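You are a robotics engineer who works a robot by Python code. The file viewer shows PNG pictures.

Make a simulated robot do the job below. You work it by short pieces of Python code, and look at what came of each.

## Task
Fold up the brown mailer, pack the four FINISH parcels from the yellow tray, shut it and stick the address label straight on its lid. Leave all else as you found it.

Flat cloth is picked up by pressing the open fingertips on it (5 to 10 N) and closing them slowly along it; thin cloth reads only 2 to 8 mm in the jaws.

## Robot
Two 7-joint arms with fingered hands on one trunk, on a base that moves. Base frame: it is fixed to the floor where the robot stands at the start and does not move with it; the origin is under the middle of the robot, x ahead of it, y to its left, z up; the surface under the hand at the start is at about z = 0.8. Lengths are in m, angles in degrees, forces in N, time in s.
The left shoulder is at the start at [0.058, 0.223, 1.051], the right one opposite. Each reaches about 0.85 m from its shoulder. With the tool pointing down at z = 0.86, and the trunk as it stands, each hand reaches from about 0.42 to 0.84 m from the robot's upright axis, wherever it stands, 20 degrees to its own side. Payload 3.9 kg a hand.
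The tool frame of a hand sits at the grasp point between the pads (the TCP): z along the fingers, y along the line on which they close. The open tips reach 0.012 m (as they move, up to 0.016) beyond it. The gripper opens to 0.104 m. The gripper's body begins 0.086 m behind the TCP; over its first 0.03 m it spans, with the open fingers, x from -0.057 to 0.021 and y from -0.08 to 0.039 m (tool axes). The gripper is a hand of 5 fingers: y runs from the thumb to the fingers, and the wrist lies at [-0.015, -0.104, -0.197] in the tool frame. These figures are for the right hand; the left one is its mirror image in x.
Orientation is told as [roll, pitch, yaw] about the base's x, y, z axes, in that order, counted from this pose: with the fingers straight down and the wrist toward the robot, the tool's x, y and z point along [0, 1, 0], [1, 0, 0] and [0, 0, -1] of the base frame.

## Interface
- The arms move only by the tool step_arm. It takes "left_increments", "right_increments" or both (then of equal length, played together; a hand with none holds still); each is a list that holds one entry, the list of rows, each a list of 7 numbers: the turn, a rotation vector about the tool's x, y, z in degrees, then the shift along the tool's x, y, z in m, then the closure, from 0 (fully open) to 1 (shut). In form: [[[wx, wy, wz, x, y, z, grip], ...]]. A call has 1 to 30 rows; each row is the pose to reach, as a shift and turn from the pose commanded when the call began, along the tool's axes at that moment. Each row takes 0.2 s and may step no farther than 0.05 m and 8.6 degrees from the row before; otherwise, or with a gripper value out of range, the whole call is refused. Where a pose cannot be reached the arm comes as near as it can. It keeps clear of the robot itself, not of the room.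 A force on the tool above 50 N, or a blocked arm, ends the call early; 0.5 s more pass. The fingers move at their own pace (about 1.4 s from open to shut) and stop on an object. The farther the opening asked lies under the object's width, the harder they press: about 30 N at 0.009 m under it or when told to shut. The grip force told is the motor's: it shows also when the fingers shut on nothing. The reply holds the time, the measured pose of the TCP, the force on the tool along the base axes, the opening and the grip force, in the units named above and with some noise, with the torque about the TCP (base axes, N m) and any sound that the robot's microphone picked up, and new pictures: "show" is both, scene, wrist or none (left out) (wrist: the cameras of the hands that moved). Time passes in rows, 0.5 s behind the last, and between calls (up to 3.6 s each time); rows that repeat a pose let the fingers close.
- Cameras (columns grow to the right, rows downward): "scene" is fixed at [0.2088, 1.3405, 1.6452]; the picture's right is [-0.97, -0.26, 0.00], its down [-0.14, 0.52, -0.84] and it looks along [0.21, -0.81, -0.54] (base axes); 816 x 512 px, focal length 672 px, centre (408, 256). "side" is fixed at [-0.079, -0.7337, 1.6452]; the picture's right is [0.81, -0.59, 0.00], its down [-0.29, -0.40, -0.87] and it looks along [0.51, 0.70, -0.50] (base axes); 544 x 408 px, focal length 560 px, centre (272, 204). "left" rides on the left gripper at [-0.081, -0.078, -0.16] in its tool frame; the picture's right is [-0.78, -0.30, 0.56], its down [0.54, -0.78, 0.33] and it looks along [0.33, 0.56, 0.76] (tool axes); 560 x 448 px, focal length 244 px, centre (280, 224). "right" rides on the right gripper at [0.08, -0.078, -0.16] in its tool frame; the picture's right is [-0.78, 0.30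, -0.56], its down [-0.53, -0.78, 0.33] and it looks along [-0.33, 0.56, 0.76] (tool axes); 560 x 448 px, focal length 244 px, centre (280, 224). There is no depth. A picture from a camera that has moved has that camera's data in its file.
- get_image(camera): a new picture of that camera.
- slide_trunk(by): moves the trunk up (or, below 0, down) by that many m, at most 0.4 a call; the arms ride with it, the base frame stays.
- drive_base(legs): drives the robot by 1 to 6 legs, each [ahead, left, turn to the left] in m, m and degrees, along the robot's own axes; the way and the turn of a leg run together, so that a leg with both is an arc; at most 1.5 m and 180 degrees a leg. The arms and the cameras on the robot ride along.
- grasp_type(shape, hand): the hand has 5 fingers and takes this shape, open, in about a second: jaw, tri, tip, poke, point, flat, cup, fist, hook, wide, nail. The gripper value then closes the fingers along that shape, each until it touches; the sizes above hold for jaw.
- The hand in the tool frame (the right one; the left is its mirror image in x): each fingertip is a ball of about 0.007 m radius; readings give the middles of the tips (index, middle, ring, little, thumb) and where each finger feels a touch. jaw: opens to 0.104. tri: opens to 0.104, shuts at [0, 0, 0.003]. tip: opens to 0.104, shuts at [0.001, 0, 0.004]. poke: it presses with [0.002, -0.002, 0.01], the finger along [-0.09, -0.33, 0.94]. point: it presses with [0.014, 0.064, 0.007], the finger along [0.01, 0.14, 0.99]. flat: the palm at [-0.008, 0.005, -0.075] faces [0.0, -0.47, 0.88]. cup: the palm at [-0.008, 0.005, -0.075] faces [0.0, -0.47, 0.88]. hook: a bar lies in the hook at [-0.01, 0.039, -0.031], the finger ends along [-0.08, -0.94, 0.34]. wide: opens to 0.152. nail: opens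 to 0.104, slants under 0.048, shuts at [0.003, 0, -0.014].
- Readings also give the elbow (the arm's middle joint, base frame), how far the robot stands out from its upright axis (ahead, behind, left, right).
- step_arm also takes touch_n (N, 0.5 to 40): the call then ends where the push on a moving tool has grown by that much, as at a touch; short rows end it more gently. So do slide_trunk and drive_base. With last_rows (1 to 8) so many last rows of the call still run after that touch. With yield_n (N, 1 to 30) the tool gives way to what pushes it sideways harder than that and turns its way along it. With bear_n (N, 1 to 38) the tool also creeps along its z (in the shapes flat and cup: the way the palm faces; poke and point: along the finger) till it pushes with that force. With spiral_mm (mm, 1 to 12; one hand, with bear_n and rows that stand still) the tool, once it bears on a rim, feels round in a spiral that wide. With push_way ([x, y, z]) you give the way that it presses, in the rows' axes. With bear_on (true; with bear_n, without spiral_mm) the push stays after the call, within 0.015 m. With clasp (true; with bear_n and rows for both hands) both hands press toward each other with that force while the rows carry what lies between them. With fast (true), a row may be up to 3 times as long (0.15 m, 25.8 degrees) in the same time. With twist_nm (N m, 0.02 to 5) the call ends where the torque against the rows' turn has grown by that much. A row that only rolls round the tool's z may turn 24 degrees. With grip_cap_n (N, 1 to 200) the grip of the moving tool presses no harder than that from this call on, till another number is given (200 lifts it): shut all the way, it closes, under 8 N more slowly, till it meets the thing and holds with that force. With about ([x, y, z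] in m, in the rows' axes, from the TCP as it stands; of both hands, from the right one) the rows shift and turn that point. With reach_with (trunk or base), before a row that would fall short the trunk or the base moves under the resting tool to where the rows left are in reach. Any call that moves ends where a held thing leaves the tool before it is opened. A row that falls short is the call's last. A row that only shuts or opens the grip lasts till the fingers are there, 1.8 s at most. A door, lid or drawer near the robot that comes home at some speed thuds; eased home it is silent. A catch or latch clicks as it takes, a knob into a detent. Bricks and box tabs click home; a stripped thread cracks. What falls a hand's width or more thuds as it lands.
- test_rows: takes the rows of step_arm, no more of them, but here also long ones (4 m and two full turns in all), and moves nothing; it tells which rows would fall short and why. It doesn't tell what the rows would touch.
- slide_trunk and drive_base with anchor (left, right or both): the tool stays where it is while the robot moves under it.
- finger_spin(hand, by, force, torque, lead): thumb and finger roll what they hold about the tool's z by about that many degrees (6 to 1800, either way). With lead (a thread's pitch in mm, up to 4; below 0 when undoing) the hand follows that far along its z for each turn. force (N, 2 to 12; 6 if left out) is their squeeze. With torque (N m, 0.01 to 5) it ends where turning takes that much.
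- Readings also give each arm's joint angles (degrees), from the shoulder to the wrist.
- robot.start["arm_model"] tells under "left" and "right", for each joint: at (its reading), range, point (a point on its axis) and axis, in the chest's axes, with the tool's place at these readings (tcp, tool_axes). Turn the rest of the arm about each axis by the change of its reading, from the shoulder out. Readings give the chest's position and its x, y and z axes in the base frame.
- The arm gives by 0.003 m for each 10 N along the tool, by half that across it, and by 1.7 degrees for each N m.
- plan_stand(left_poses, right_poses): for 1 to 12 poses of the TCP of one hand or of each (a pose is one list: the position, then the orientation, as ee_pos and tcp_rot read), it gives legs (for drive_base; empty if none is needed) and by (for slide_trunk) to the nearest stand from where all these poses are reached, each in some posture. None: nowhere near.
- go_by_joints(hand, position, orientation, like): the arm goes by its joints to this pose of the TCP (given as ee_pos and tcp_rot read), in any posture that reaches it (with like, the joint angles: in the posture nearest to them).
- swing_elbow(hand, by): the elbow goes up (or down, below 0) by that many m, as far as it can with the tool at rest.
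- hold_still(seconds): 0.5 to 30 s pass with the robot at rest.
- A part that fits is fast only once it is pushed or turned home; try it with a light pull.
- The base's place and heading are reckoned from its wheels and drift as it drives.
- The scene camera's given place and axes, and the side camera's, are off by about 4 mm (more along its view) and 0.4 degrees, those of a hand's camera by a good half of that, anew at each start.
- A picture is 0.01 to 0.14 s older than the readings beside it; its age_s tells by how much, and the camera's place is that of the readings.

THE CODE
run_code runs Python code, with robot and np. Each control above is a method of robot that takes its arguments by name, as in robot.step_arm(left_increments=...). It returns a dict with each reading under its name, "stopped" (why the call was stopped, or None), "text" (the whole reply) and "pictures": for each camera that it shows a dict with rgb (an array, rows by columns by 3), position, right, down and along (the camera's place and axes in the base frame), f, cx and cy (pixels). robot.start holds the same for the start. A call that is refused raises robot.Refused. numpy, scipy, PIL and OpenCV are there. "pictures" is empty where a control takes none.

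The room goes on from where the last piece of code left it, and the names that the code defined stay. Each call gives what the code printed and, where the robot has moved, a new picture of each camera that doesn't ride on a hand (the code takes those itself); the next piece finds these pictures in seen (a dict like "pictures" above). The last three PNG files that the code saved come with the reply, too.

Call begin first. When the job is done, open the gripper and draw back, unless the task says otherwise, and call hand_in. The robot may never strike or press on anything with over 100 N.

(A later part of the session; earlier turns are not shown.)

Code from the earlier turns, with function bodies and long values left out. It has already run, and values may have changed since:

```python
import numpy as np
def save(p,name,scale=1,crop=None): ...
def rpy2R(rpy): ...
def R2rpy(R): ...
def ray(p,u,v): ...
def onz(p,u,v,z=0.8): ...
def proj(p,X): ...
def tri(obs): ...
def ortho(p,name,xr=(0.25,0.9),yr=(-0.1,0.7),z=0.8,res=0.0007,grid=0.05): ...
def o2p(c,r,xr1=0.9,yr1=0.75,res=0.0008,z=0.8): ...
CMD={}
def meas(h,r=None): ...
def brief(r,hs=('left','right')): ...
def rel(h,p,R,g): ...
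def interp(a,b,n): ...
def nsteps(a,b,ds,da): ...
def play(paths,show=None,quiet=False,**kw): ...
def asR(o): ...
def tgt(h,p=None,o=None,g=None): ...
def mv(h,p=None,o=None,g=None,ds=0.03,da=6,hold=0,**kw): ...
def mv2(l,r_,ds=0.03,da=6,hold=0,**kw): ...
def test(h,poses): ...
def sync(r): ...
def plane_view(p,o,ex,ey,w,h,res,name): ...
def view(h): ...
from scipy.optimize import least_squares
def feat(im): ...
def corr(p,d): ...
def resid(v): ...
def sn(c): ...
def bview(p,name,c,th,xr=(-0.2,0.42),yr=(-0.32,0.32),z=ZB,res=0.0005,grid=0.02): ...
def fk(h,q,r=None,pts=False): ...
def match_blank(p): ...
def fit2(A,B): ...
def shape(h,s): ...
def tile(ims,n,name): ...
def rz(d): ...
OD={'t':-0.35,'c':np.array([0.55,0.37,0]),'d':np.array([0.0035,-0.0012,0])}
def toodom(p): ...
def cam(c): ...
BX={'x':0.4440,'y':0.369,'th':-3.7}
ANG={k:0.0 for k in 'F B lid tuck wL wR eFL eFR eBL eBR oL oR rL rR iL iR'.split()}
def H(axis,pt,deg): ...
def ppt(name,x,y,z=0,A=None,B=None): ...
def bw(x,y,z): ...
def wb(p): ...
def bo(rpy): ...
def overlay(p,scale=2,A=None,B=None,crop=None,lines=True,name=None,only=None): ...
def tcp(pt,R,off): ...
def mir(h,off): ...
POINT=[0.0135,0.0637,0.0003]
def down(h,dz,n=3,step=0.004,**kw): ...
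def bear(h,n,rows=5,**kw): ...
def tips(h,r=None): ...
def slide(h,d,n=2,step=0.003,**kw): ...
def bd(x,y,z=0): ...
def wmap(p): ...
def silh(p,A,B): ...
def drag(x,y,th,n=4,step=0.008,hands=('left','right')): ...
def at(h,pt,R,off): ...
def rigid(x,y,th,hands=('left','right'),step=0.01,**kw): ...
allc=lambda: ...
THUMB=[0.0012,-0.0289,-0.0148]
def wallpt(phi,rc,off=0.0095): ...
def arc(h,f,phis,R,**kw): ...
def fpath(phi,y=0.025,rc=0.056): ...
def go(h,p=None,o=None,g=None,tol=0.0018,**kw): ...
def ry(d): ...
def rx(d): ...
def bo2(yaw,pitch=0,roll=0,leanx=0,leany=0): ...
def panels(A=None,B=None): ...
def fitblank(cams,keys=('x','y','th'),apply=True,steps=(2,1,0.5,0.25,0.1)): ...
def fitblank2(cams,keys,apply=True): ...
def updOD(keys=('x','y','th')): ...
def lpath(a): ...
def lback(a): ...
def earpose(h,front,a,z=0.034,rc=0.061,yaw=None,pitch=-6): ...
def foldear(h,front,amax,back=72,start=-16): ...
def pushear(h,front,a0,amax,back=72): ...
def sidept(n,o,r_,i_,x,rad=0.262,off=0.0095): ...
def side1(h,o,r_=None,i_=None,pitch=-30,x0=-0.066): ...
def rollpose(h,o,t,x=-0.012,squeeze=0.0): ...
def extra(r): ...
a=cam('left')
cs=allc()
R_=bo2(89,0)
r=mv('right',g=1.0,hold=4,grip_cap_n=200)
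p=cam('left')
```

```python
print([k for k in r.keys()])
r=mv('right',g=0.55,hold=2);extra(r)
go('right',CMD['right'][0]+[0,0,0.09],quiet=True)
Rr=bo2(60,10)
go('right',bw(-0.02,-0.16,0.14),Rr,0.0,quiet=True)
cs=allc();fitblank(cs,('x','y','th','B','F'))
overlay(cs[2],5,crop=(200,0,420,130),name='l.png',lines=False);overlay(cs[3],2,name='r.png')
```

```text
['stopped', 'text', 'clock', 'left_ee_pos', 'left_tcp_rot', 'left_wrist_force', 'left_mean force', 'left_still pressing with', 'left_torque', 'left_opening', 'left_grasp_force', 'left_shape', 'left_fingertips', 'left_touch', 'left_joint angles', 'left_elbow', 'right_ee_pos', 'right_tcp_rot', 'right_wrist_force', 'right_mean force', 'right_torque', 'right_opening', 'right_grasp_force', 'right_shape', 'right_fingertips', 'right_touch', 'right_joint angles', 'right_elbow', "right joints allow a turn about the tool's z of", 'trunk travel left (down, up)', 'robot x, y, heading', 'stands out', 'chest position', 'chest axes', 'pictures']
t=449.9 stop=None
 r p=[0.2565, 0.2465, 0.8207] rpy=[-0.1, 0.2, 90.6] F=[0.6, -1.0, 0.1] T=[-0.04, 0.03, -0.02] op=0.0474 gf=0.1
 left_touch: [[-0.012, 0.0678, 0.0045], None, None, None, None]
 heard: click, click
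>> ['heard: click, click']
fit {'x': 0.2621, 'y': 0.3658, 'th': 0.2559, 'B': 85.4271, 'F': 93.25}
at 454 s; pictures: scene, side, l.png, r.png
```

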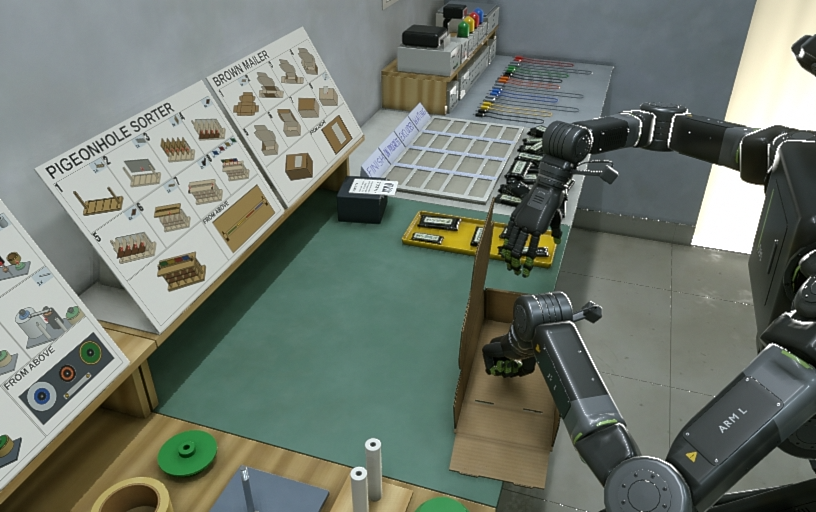

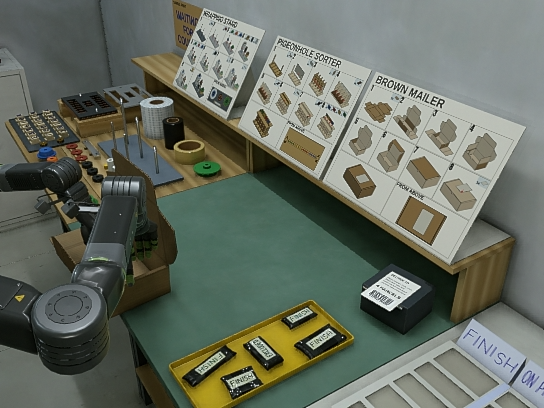

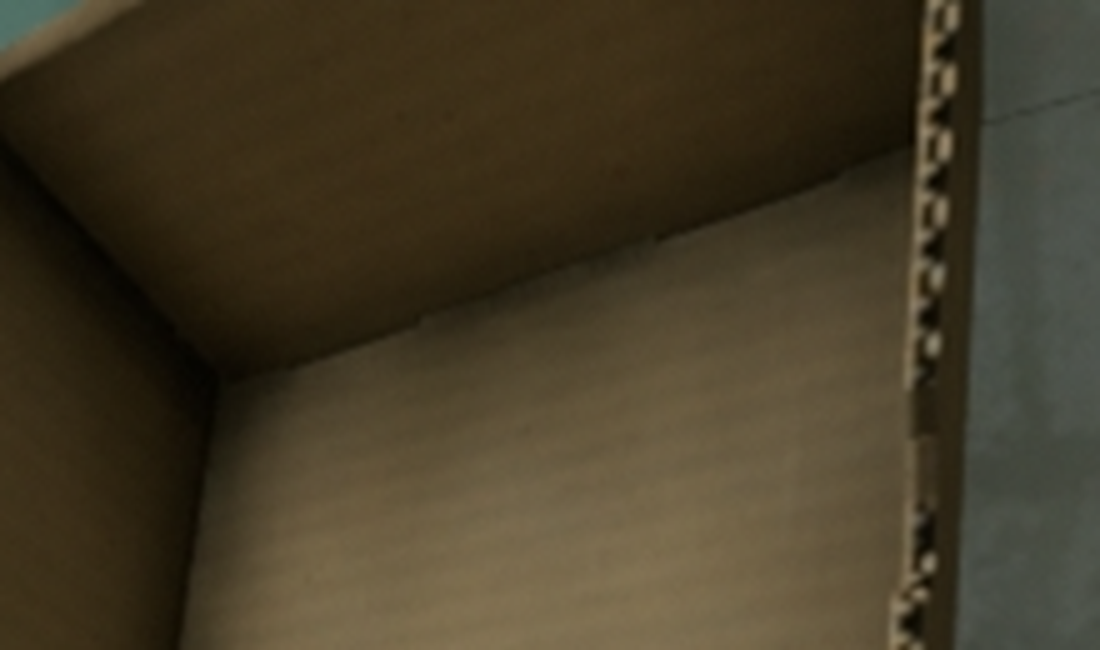

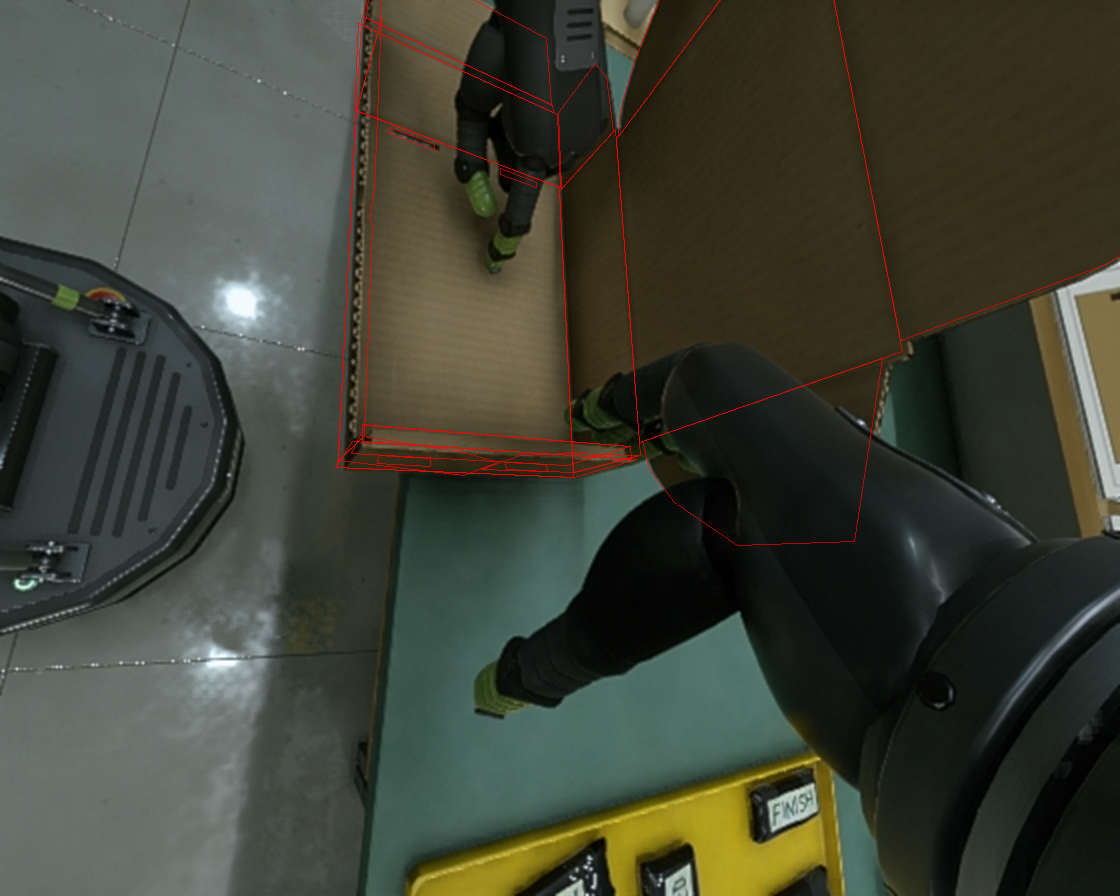

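```python
ANG.update(F=88,B=86,eFR=90,eBR=90);fitblank(cs[2:])
CMD['left']=meas('left');go('left',CMD['left'][0]+[0,0,0.10],quiet=True)
go('left',at('left',(-0.02,0.2,0.14),bo2(-75,0),POINT),bo2(-75,0),quiet=True)
R_=bo2(89,0)
go('right',bw(-0.005,-0.12,0.12),R_,0.6,quiet=True)
go('right',bw(-0.005,-0.12,0.045),R_,ds=0.015,quiet=True)
mv('right',g=1.0,hold=2,grip_cap_n=12)
mv('right',CMD['right'][0]+[0.014,-0.10,0.001],ds=0.008)
BX['x']+=0.014;BX['y']-=0.10
mv('right',g=0.6,hold=2,quiet=True)
go('right',CMD['right'][0]+[0,0,0.10],quiet=True)
Rr=bo2(55,12)
go('right',at('right',(0.0,-0.03,0.14),Rr,POINT),Rr,quiet=True);shape('right','point')
updOD()
cs=allc();overlay(cs[2],1.5,name='l.png');overlay(cs[3],1.5,name='r.png')
```

```text
fit {'x': 0.2634, 'y': 0.3651, 'th': 0.3559}
t=467.5 stop=None
 r p=[0.2594, 0.2447, 0.8456] rpy=[0.0, 0.1, 89.3] F=[-0.1, -0.3, -0.3] T=[-0.01, 0.02, 0.07] op=0.0058 gf=12.1
 right_touch: [[0.0062, 0.004, 0.0038], [-0.0112, 0.0037, 0.0041], None, [-0.0434, 0.0048, -0.012], [-0.0003, -0.0061, 0.0031]]
t=470.5 stop=None
 r p=[0.2744, 0.1455, 0.8469] rpy=[-0.1, 0.0, 89.3] F=[-0.6, -0.3, -1.1] T=[-0.02, 0.03, 0.04] op=0.0041 gf=12.5
 right_touch: [[0.0069, 0.0041, 0.0038], [-0.01, 0.0025, 0.0042], None, [-0.042, 0.002, -0.0124], [-0.0002, -0.0057, 0.0029]]
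fit {'x': 0.2851, 'y': 0.2611, 'th': -2.3441}
fit {'x': 0.2889, 'y': 0.2636, 'th': -1.5941}
OD [6.e-03 5.e-05 0.e+00]
at 478 s; pictures: scene, side, l.png, r.png
```

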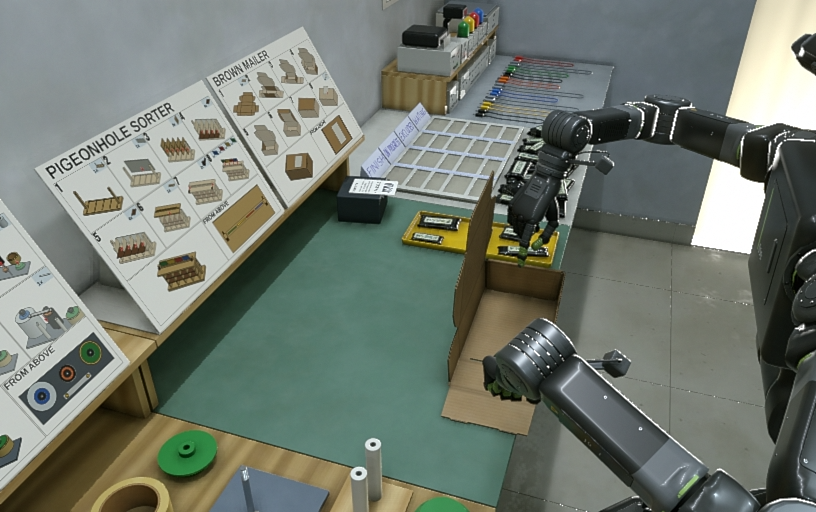

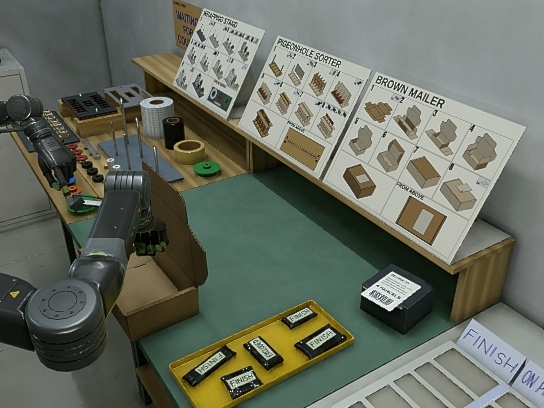

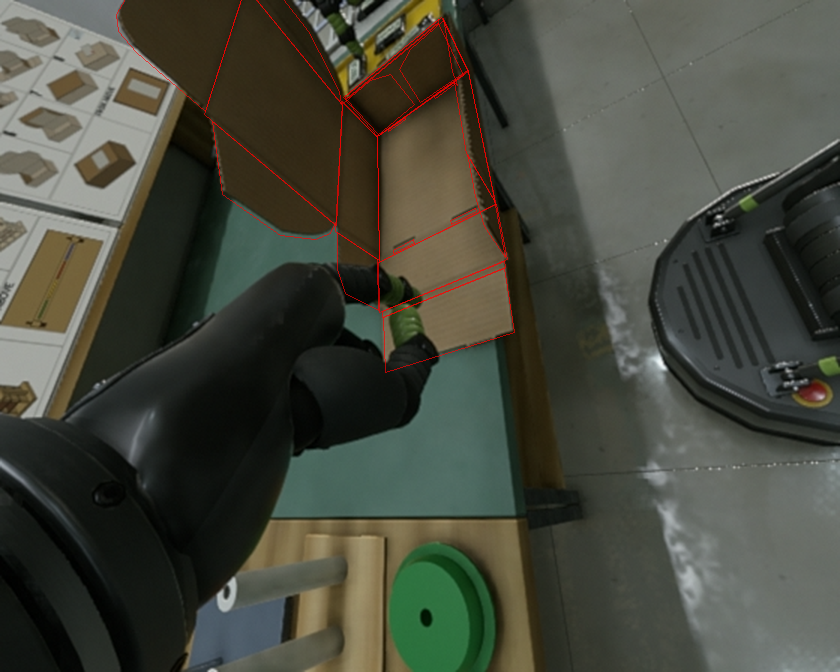

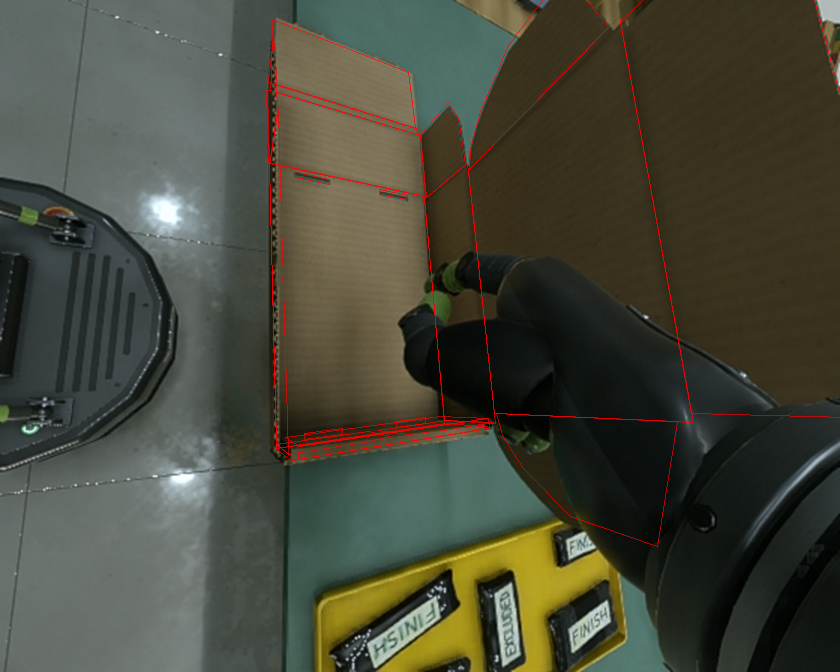

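```python
OD['d']=np.array([0.003,-0.001,0])
def fitpts(obs,keys=('x','y','th'),apply=True):
    """obs: (cam, panel, (x,y,z in the flat blank), (u,v))"""
    v0=np.array([BX[k] if k in BX else ANG[k] for k in keys],float)
    def un(v): return {k:float(x) for k,x in zip(keys,v) if k in ANG},{k:float(x) for k,x in zip(keys,v) if k in BX}
    def f(v):
        A,B=un(v);P=panels(A,B);return np.concatenate([proj(c,(P[n][0]@[*q,1])[:3])-uv for c,n,q,uv in obs])
    s=least_squares(f,v0,x_scale=[0.01 if k in 'xy' else 1 for k in keys]);A,B=un(s.x)
    print('pts',{k:round(x,4) for k,x in {**B,**A}.items()},np.abs(s.fun).max().round(1))
    if apply: ANG.update(A);BX.update(B)
Rl=bo2(-50,5)
go('left',at('left',(0.09,0.245,0.09),Rl,POINT),Rl,quiet=True)
go('left',at('left',(0.09,0.245,0.02),Rl,POINT),Rl,quiet=True)
down('left',0.02,2,quiet=True);print(tips('left')[0])
slide('left',bd(-0.026,0),1.5,step=0.003)
mv('left',meas('left')[0]+bd(0.004,0,0.002),quiet=True)
go('left',CMD['left'][0]+[0,0,0.06],quiet=True)
go('left',at('left',(-0.05,0.24,0.11),bo2(-80,0),POINT),bo2(-80,0),quiet=True)
cs=allc();fitblank(cs)
overlay(cs[2],2,name='l.png');overlay(cs[3],2,name='r.png')
```

```text
[0.08803635 0.24301588 0.00727563]
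t=486.6 stop=None
 l p=[0.3316, 0.5634, 0.8109] rpy=[0.0, 4.7, -51.7] F=[0.5, 0.2, 1.6] T=[-0.09, -0.07, 0.03] op=0.0959 gf=0.0
 left_touch: [[-0.0145, 0.0637, 0.0051], None, None, None, None]
fit {'x': 0.2809, 'y': 0.2611, 'th': 0.6559}
at 491 s; pictures: scene, side, l.png, r.png
```

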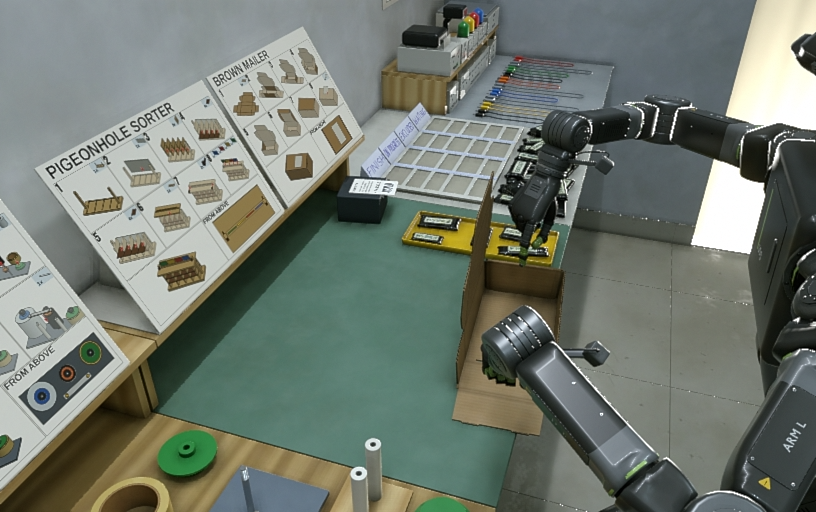

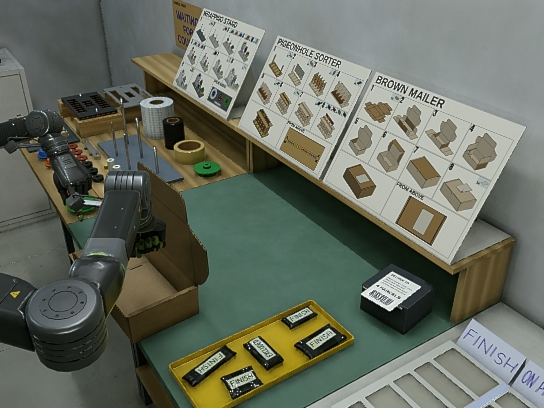

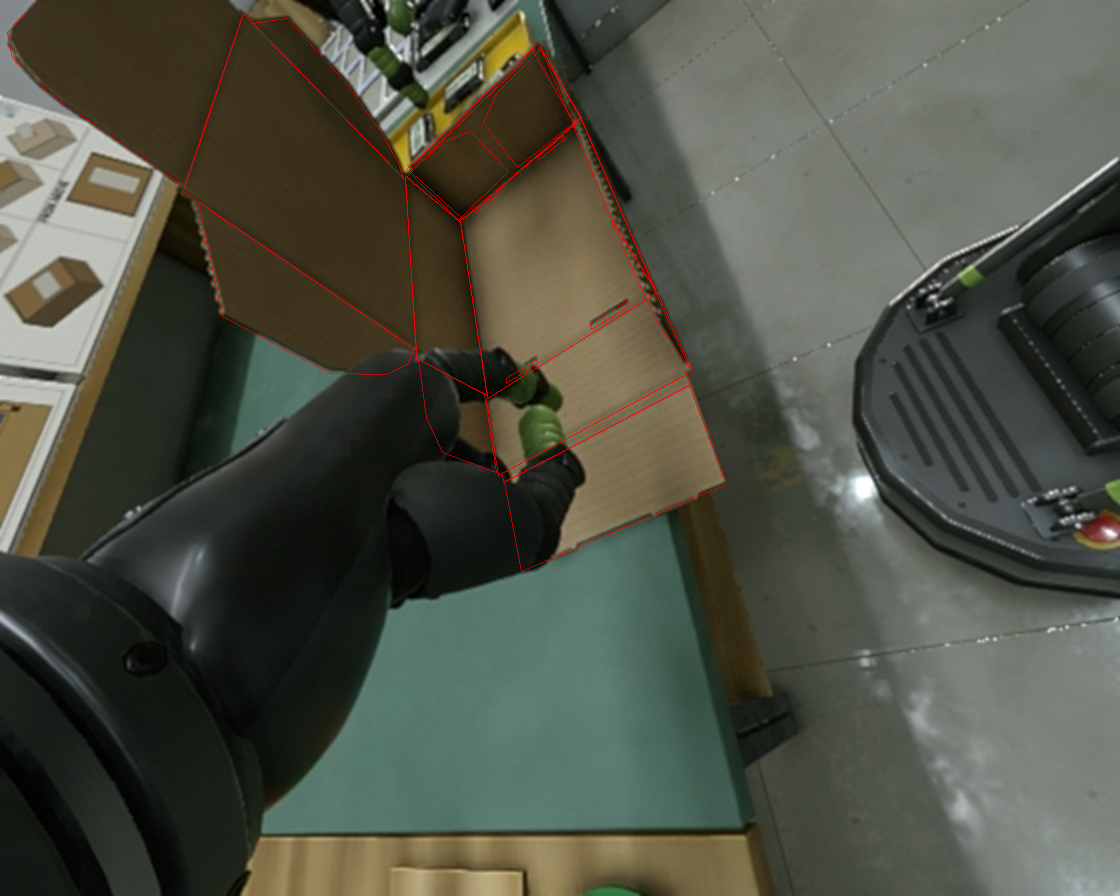

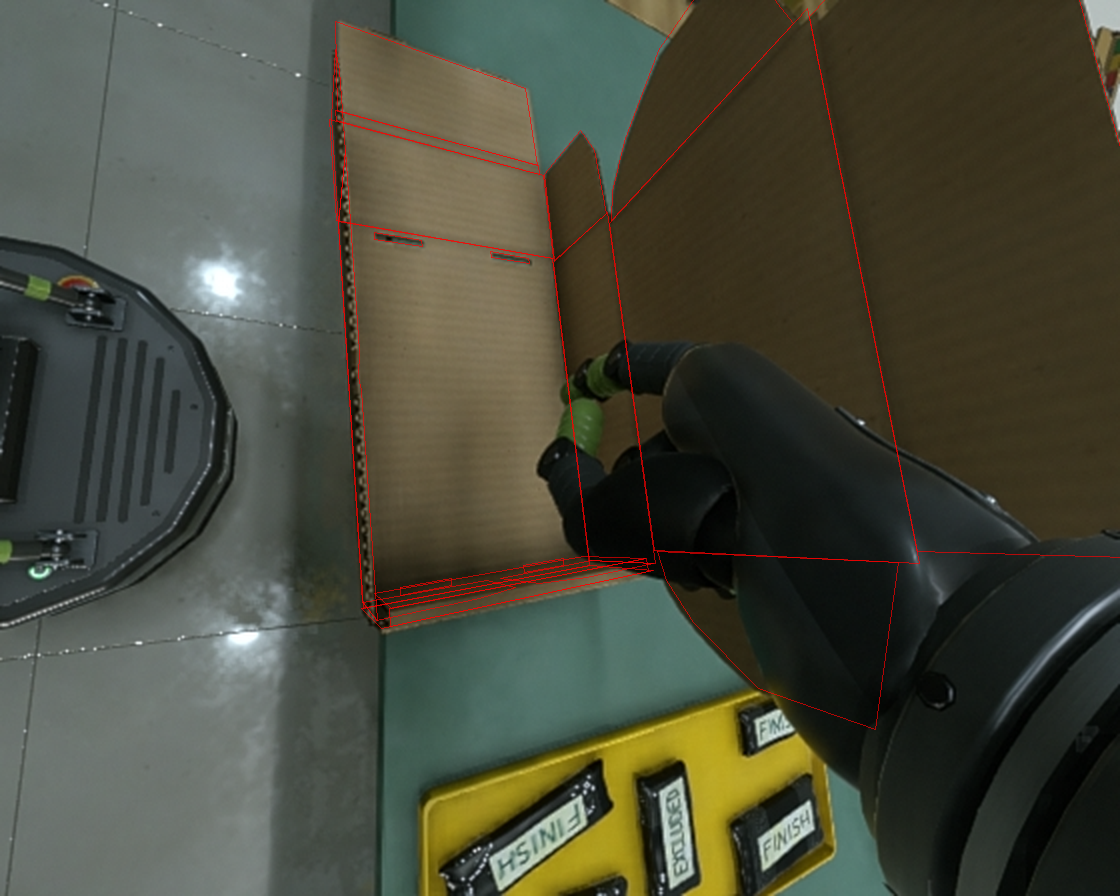

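```python
Rr=bo2(55,12)
go('right',at('right',(0.008,-0.02,0.09),Rr,POINT),Rr,quiet=True)
go('right',at('right',(0.008,-0.02,0.022),Rr,POINT),Rr,ds=0.015,quiet=True)
down('right',0.02,3,quiet=True);bear('right',12,rows=6)
foldear('left',True,128)
ANG['eFL']=87
p,R_,g=earpose('left',False,-16)
go('left',at('left',(-0.03,0.225,0.05),R_,POINT),R_,quiet=True)
print(test('left',[(at('left',(0.108,0.225,0.045),R_,POINT),R_),(p,R_)]+[earpose('left',False,a)[:2] for a in (45,90,128)]))
cs=allc();overlay(cs[2],1.5,name='l.png');overlay(cs[3],1.5,name='r.png')
```

```text
t=497.4 stop=None
 r p=[0.266, 0.1834, 0.821] rpy=[-0.2, 10.2, 55.6] F=[-3.1, -3.3, 12.9] T=[0.76, -0.31, 0.03] op=0.0962 gf=0.1
 right_touch: [[0.0127, 0.0684, 0.0048], None, None, None, None]
t=506.5 stop=None
 l p=[0.2637, 0.4139, 0.8262] rpy=[0.2, -5.8, -87.8] F=[0.9, 0.2, -0.1] T=[-0.02, 0.05, 0.0] op=0.0000 gf=0.0
 left_touch: [[-0.0178, 0.0691, 0.0055], None, None, None, None]
 right_touch: [[0.0134, 0.0684, 0.0046], None, None, None, None]
every row is in reach
left fingertips at the last pose, as now bent (base frame): [[0.306, 0.351, 0.834], [0.269, 0.421, 0.884], [0.277, 0.434, 0.89], [0.285, 0.443, 0.894], [0.279, 0.373, 0.858]]
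at 510 s; pictures: scene, side, l.png, r.png
```

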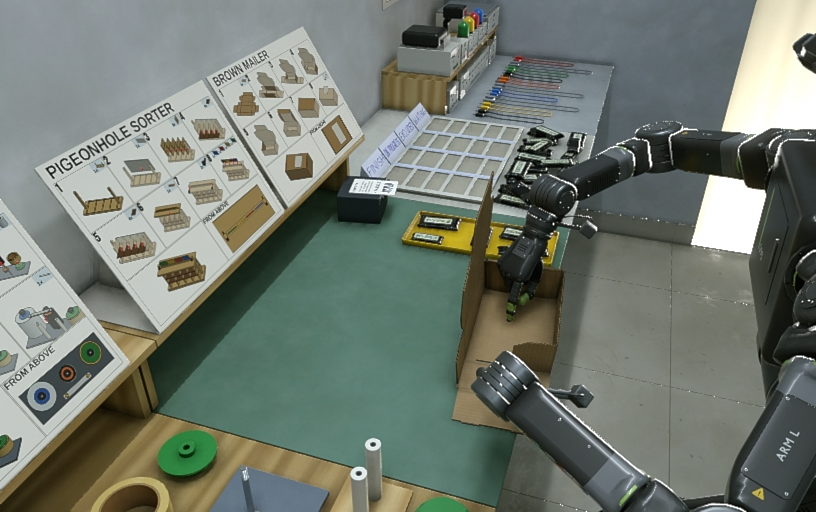

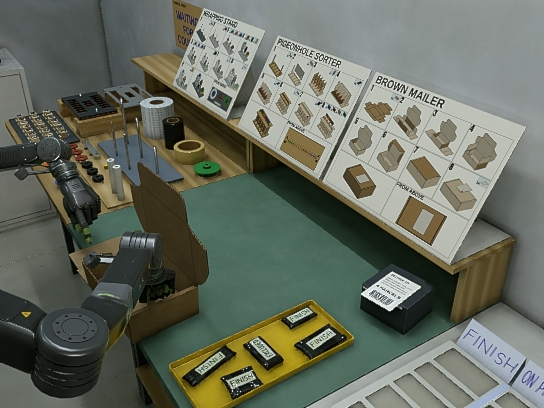

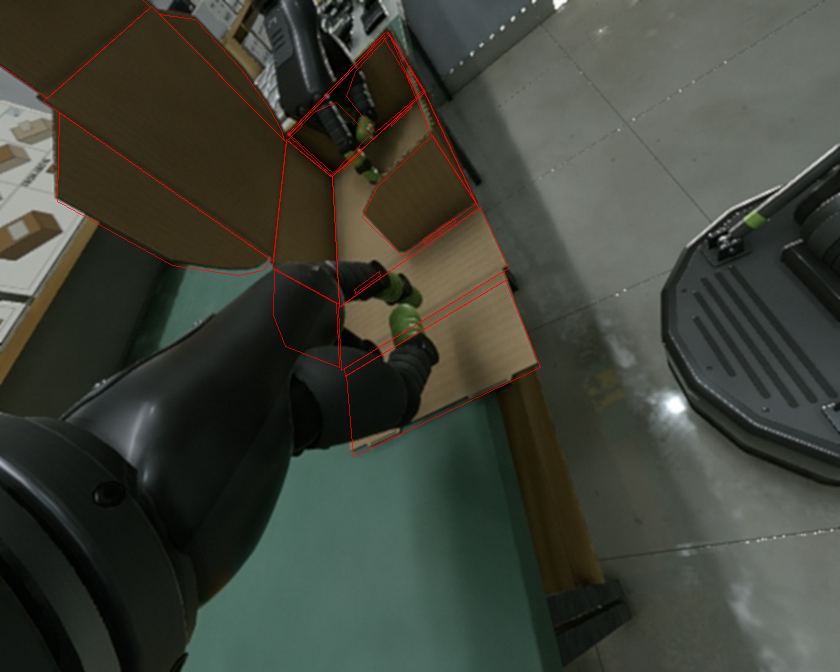

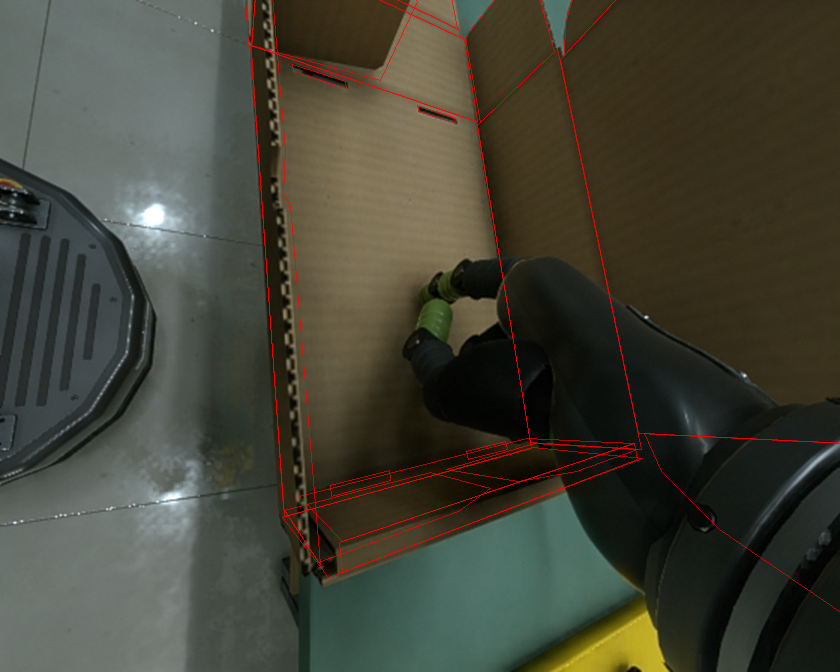

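```python
go('left',at('left',(0.108,0.225,0.045),R_,POINT),R_,quiet=True)
go('left',p,R_,ds=0.015)
pushear('left',False,-16,129)
ANG.update(eBL=87,F=86)
go('left',CMD['left'][0]+bd(-0.02,0.05,0.04),quiet=True)
Rl=bo2(-65,-30)
go('left',at('left',(-0.09,0.29,0.07),Rl,THUMB),Rl,quiet=True)
shape('left','nail');mv('left',g=0.6,hold=2,quiet=True)
cs=allc();fitblank(cs);overlay(cs[2],2,name='l.png');overlay(cs[3],1.5,name='r.png')
```

```text
t=514.0 stop=None
 l p=[0.3939, 0.5017, 0.8274] rpy=[-0.2, -5.7, -84.3] F=[-0.6, 0.5, -0.3] T=[0.04, 0.0, 0.0] op=0.0960 gf=0.0
 right_touch: [[0.0131, 0.0677, 0.0049], None, None, None, None]
t=519.1 stop=None
 l p=[0.2708, 0.4038, 0.8273] rpy=[0.0, -5.9, -44.4] F=[-0.9, 1.2, 0.0] T=[-0.01, 0.05, -0.01] op=0.0001 gf=0.0
 left_touch: [[-0.0154, 0.0685, 0.0033], None, None, None, [-0.0245, 0.024, -0.0269]]
 right_touch: [[0.0133, 0.0692, 0.0051], None, None, None, None]
fit {'x': 0.2821, 'y': 0.2598, 'th': 1.1559}
at 528 s; pictures: scene, side, l.png, r.png
```

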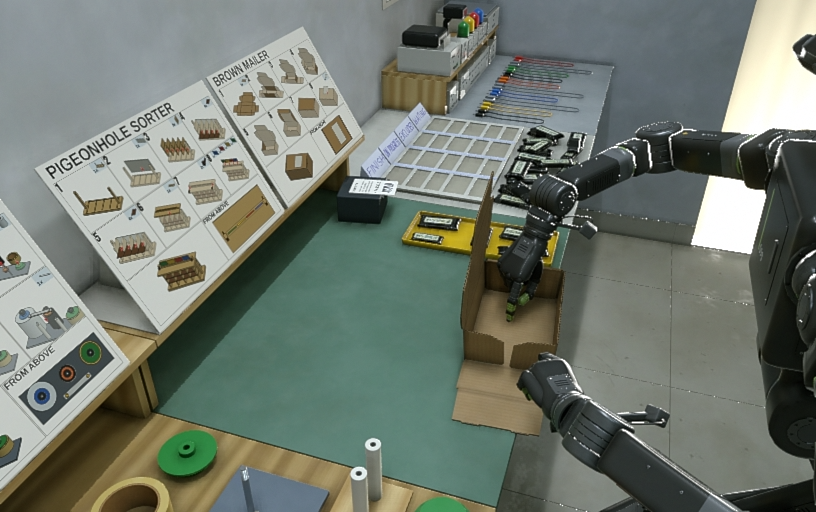

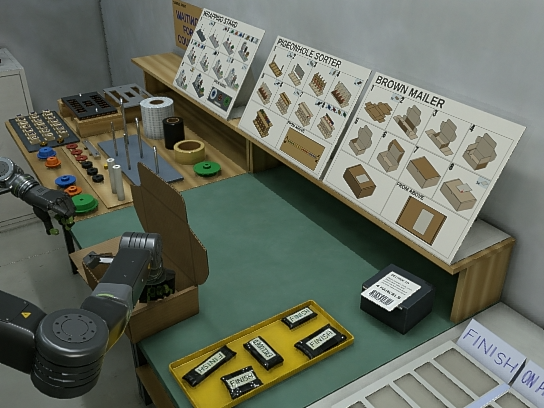

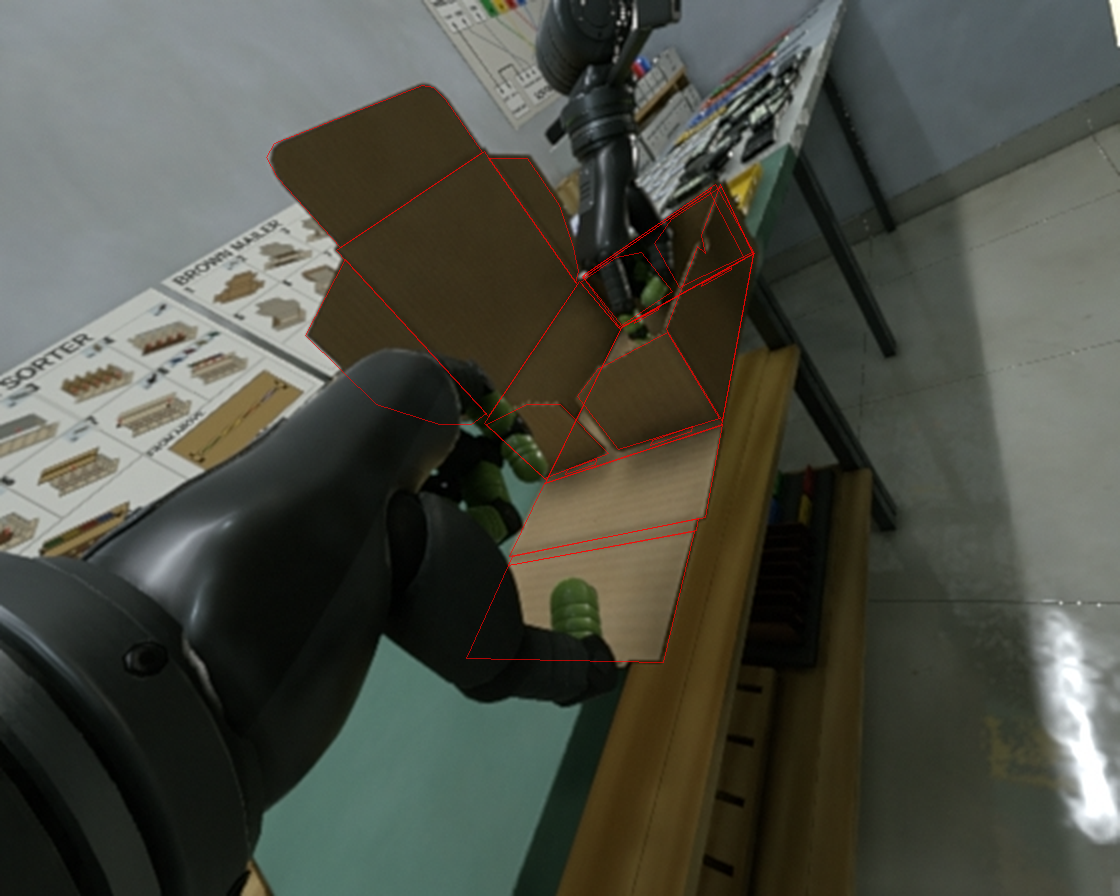

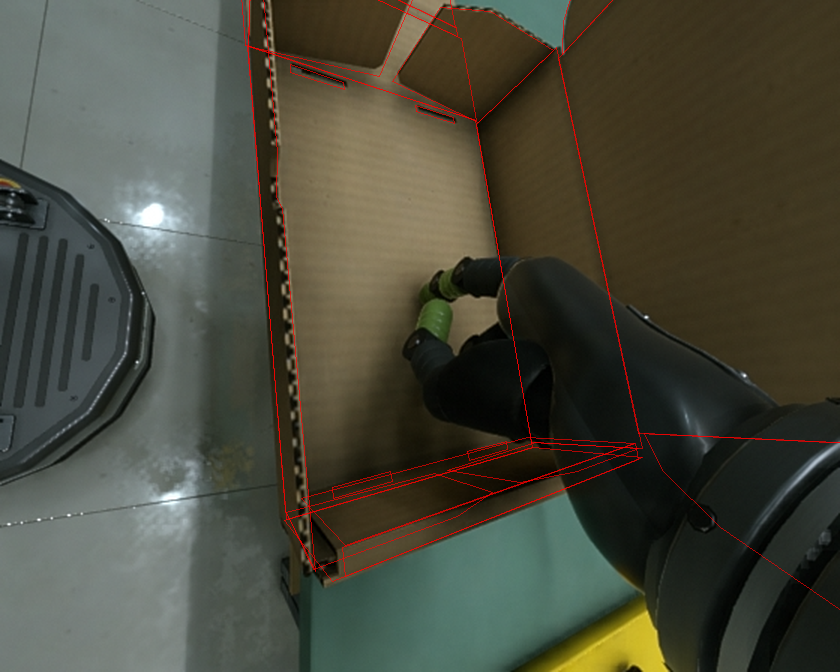

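```python
BX.update(x=0.2815,y=0.2605,th=0.9);ANG['oR']=87
Rl=bo2(-55,-30);TL_=mir('left',THUMB)
p0=sidept('L',0,0,0,-0.064)+[0,0,-0.002];back=bd(-0.019,0.024)
print(test('left',[(tcp(p0+back,Rl,TL_),Rl)]+[side1('left',o)[:2] for o in (0,30,60,90)]))
go('left',tcp(p0+back+[0,0,0.04],Rl,TL_),Rl,quiet=True)
go('left',tcp(p0+back,Rl,TL_),Rl,ds=0.01)
mv('left',tcp(p0,Rl,TL_),Rl,ds=0.006);print(tips('left').round(3))
r=play({'left':[side1('left',o,x0=-0.064) for o in list(range(0,46,3))+[45]]})
a=cam('left')
if any(r.get('left_touch',[None])):
    r=play({'left':[side1('left',o) for o in list(range(48,91,3))+[90]]})
cs=allc();ANG.update(oL=82,rL=12,iL=12)
tile([overlay(a,1.3,lines=False),overlay(cs[2],1.3)],2,'l.png');overlay(cs[3],1.5,name='r.png')
```

```text
every row is in reach
left fingertips at the last pose, as now bent (base frame): [[0.256, 0.333, 0.97], [0.258, 0.378, 0.982], [0.272, 0.387, 0.988], [0.283, 0.394, 0.993], [0.247, 0.382, 0.942]]
t=531.3 stop=None
 l p=[0.2136, 0.521, 0.7924] rpy=[0.3, -30.1, -54.1] F=[0.0, -0.2, 0.1] T=[0.02, 0.02, -0.02] op=0.0420 gf=0.1
 right_touch: [[0.0132, 0.068, 0.0049], None, None, None, None]
t=532.7 stop=None
 l p=[0.2324, 0.4974, 0.7927] rpy=[0.3, -30.1, -54.1] F=[0.6, 0.5, -0.7] T=[-0.01, 0.01, -0.01] op=0.0420 gf=0.1
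 right_touch: [[0.0132, 0.0695, 0.0054], None, None, None, None]
[[-0.037  0.223  0.019]
 [-0.053  0.265  0.032]
 [-0.044  0.279  0.036]
 [-0.037  0.29   0.043]
 [-0.064  0.264 -0.009]]
t=536.5 stop=None
 l p=[0.2535, 0.451, 0.9036] rpy=[0.2, -30.1, -71.3] F=[0.2, 1.6, -0.2] T=[0.01, 0.02, 0.0] op=0.0419 gf=0.0
 left_touch: [None, None, None, None, [-0.0034, -0.022, -0.0155]]
 right_touch: [[0.0127, 0.0687, 0.0047], None, None, None, None]
t=540.2 stop=None
 l p=[0.2516, 0.3512, 0.9427] rpy=[0.3, -29.7, -78.9] F=[0.6, 1.0, -0.1] T=[0.0, -0.03, 0.0] op=0.0420 gf=0.1
 left_touch: [None, None, None, None, [-0.0084, -0.0251, -0.0079]]
 right_touch: [[0.0136, 0.0691, 0.0051], None, None, None, None]
at 540 s; pictures: scene, side, l.png, r.png
```

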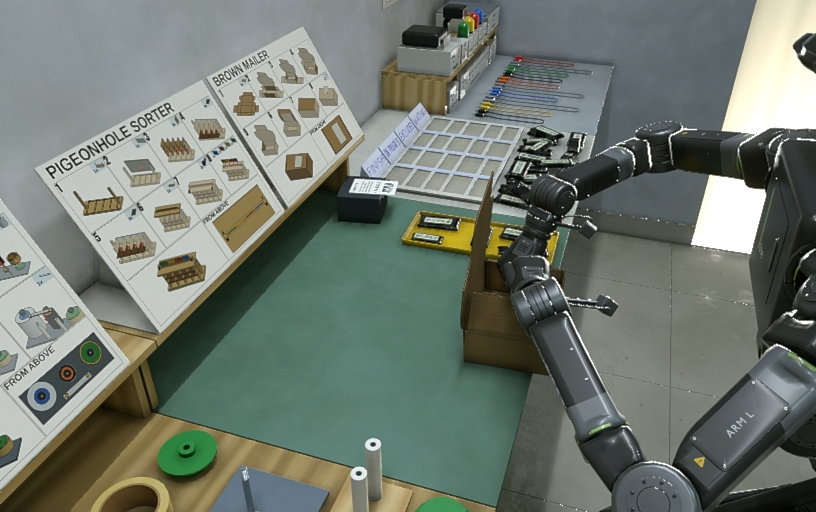

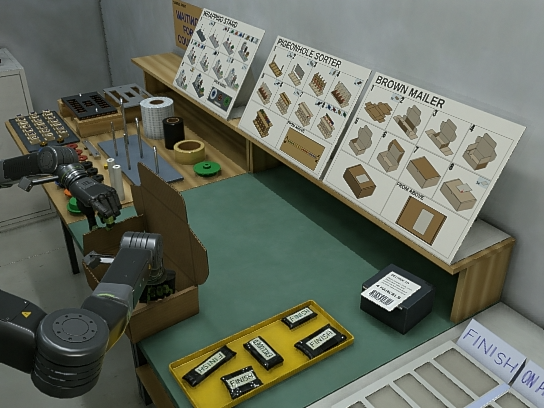

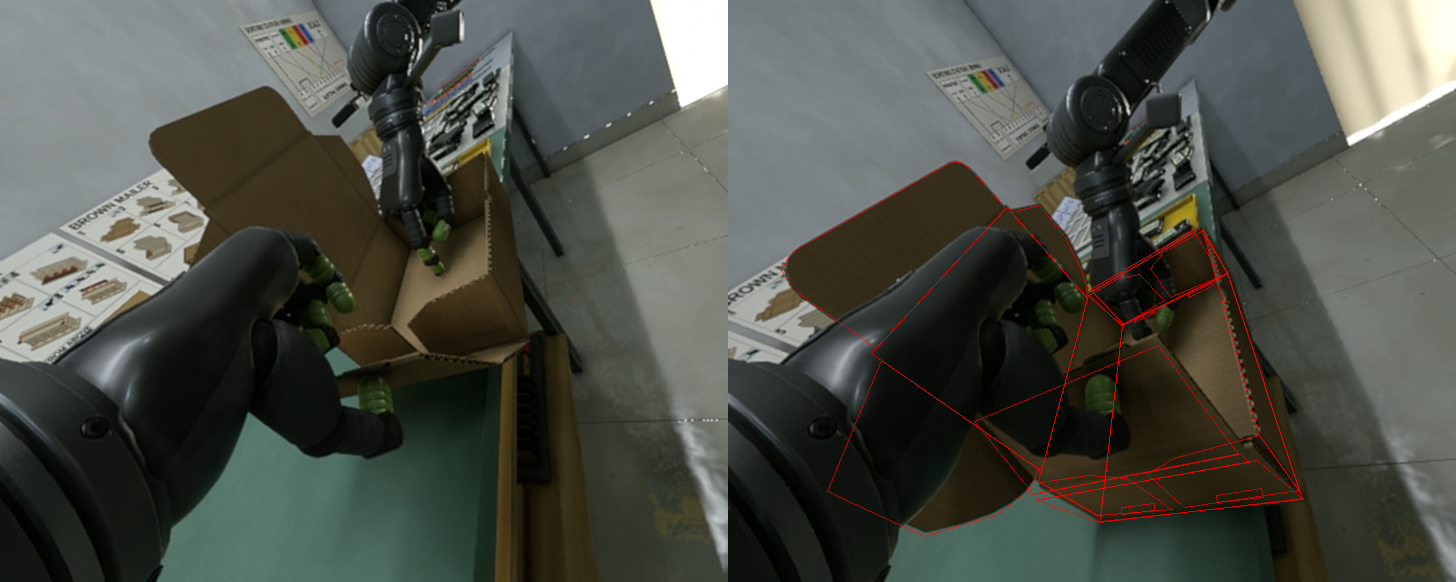

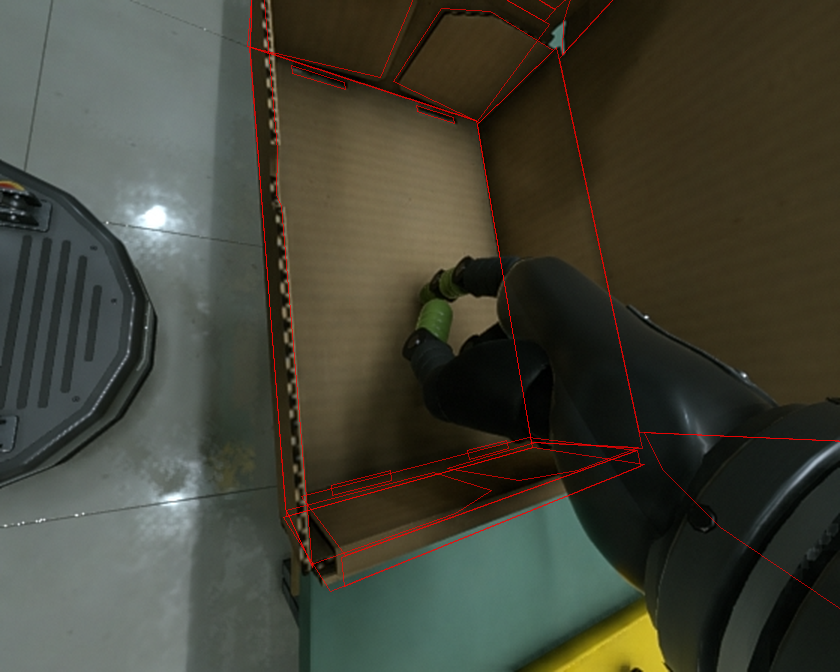

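```python
P=[side1('left',89,r_=t*0.55,i_=t*0.45,pitch=np.interp(t,[10,60],[-30,-12])) for t in list(range(14,51,4))+[50]]
r=play({'left':P})
P=[side1('left',89,r_=t*0.55,i_=t*0.45,pitch=np.interp(t,[10,60],[-30,-12])) for t in range(42,9,-8)]+[side1('left',o,pitch=-30) for o in range(85,64,-5)]
r=play({'left':P},quiet=True)
go('left',CMD['left'][0]+bd(0,0.03,0.05),quiet=True)
p,R_,g=rollpose('left',63,17)
go('left',p+bd(0,0.05,0.05),R_,quiet=True)
shape('left','jaw');mv('left',g=g,hold=2,quiet=True,grip_cap_n=15)
cs=allc();ANG.update(oL=64,rL=9,iL=9);fitblank(cs,('oL','rL'))
print(test('left',[rollpose('left',89,t)[:2] for t in (40,90,130,180)]))
overlay(cs[2],1.5,name='l.png');overlay(cs[0],4,crop=(430,230,630,440),name='s.png')
```

```text
t=542.7 stop=None
 l p=[0.254, 0.3146, 0.9224] rpy=[0.4, -15.5, -79.0] F=[0.1, 1.4, 1.7] T=[0.03, 0.01, -0.04] op=0.0420 gf=0.0
 left_touch: [None, None, None, None, [0.0002, -0.0221, -0.0072]]
 right_touch: [[0.0129, 0.0678, 0.0047], None, None, None, None]
fit {'oL': 65.25, 'rL': 1.0}
every row is in reach
left fingertips at the last pose, as now bent (base frame): [[0.263, 0.341, 0.832], [0.28, 0.342, 0.832], [0.296, 0.342, 0.836], [0.312, 0.338, 0.849], [0.266, 0.423, 0.838]]
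at 552 s; pictures: scene, side, l.png, s.png
```

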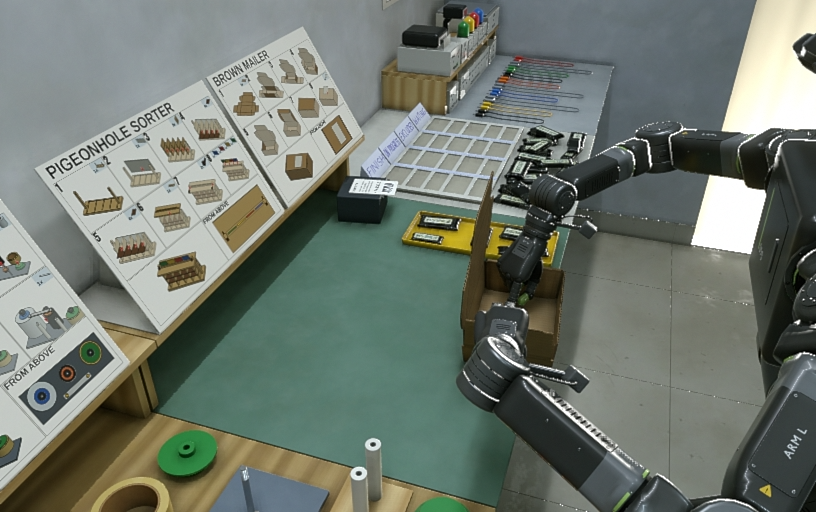

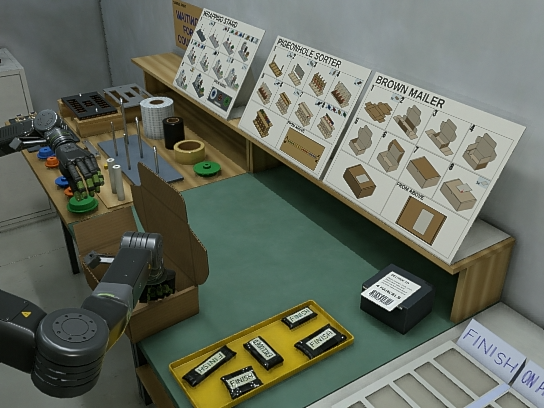

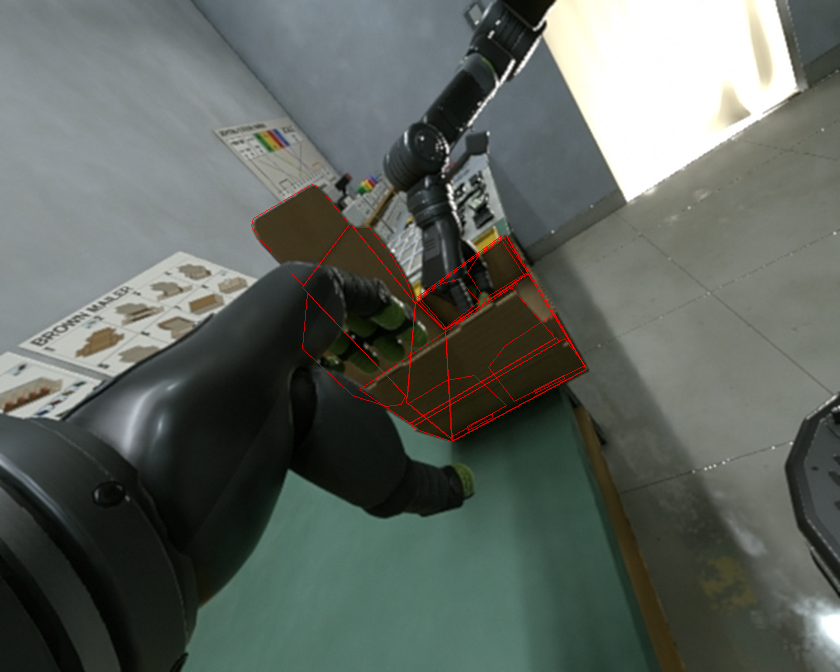

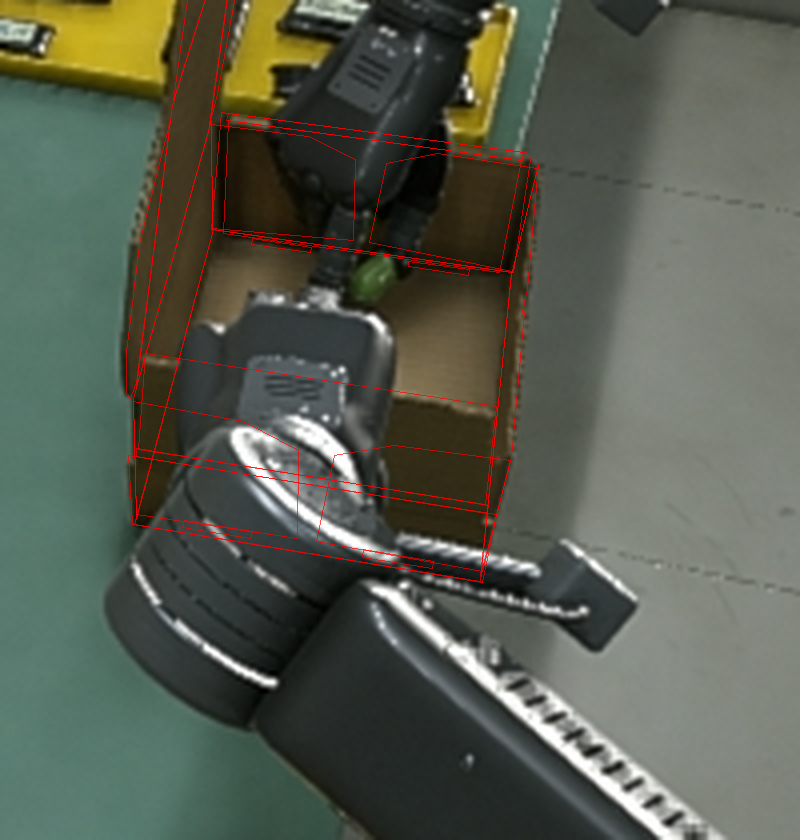

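```python
p,R_,g0=rollpose('left',63,10)
go('left',p+bd(0,0.02,0),R_,quiet=True)
P=[rollpose('left',o,t)[:2]+(g0,) for o,t in ((61,10),(64,11),(67,13),(70,16),(74,19),(78,21),(82,23))]+[rollpose('left',np.interp(t,[26,45],[84,89]),t)[:2]+(g0,) for t in range(26,91,5)]
r=play({'left':P+[P[-1]]});print(tips('left').round(3))
a=allc()
tile([overlay(a[2],1.3,lines=False),overlay(a[3],1.3,lines=False)],2,'l.png')
```

```text
t=557.3 stop=None
 l p=[0.2664, 0.3637, 0.8783] rpy=[0.0, -30.0, -88.5] F=[0.0, 0.6, 1.1] T=[-0.1, -0.01, 0.03] op=0.0687 gf=0.1
 left_touch: [None, [0.0092, 0.0423, 0.0132], None, None, None]
 right_touch: [[0.0134, 0.069, 0.0052], None, None, None, None]
[[-0.019  0.066  0.096]
 [-0.001  0.065  0.095]
 [ 0.013  0.068  0.099]
 [ 0.03   0.073  0.112]
 [-0.014  0.138  0.055]]
at 557 s; pictures: scene, side, l.png
```

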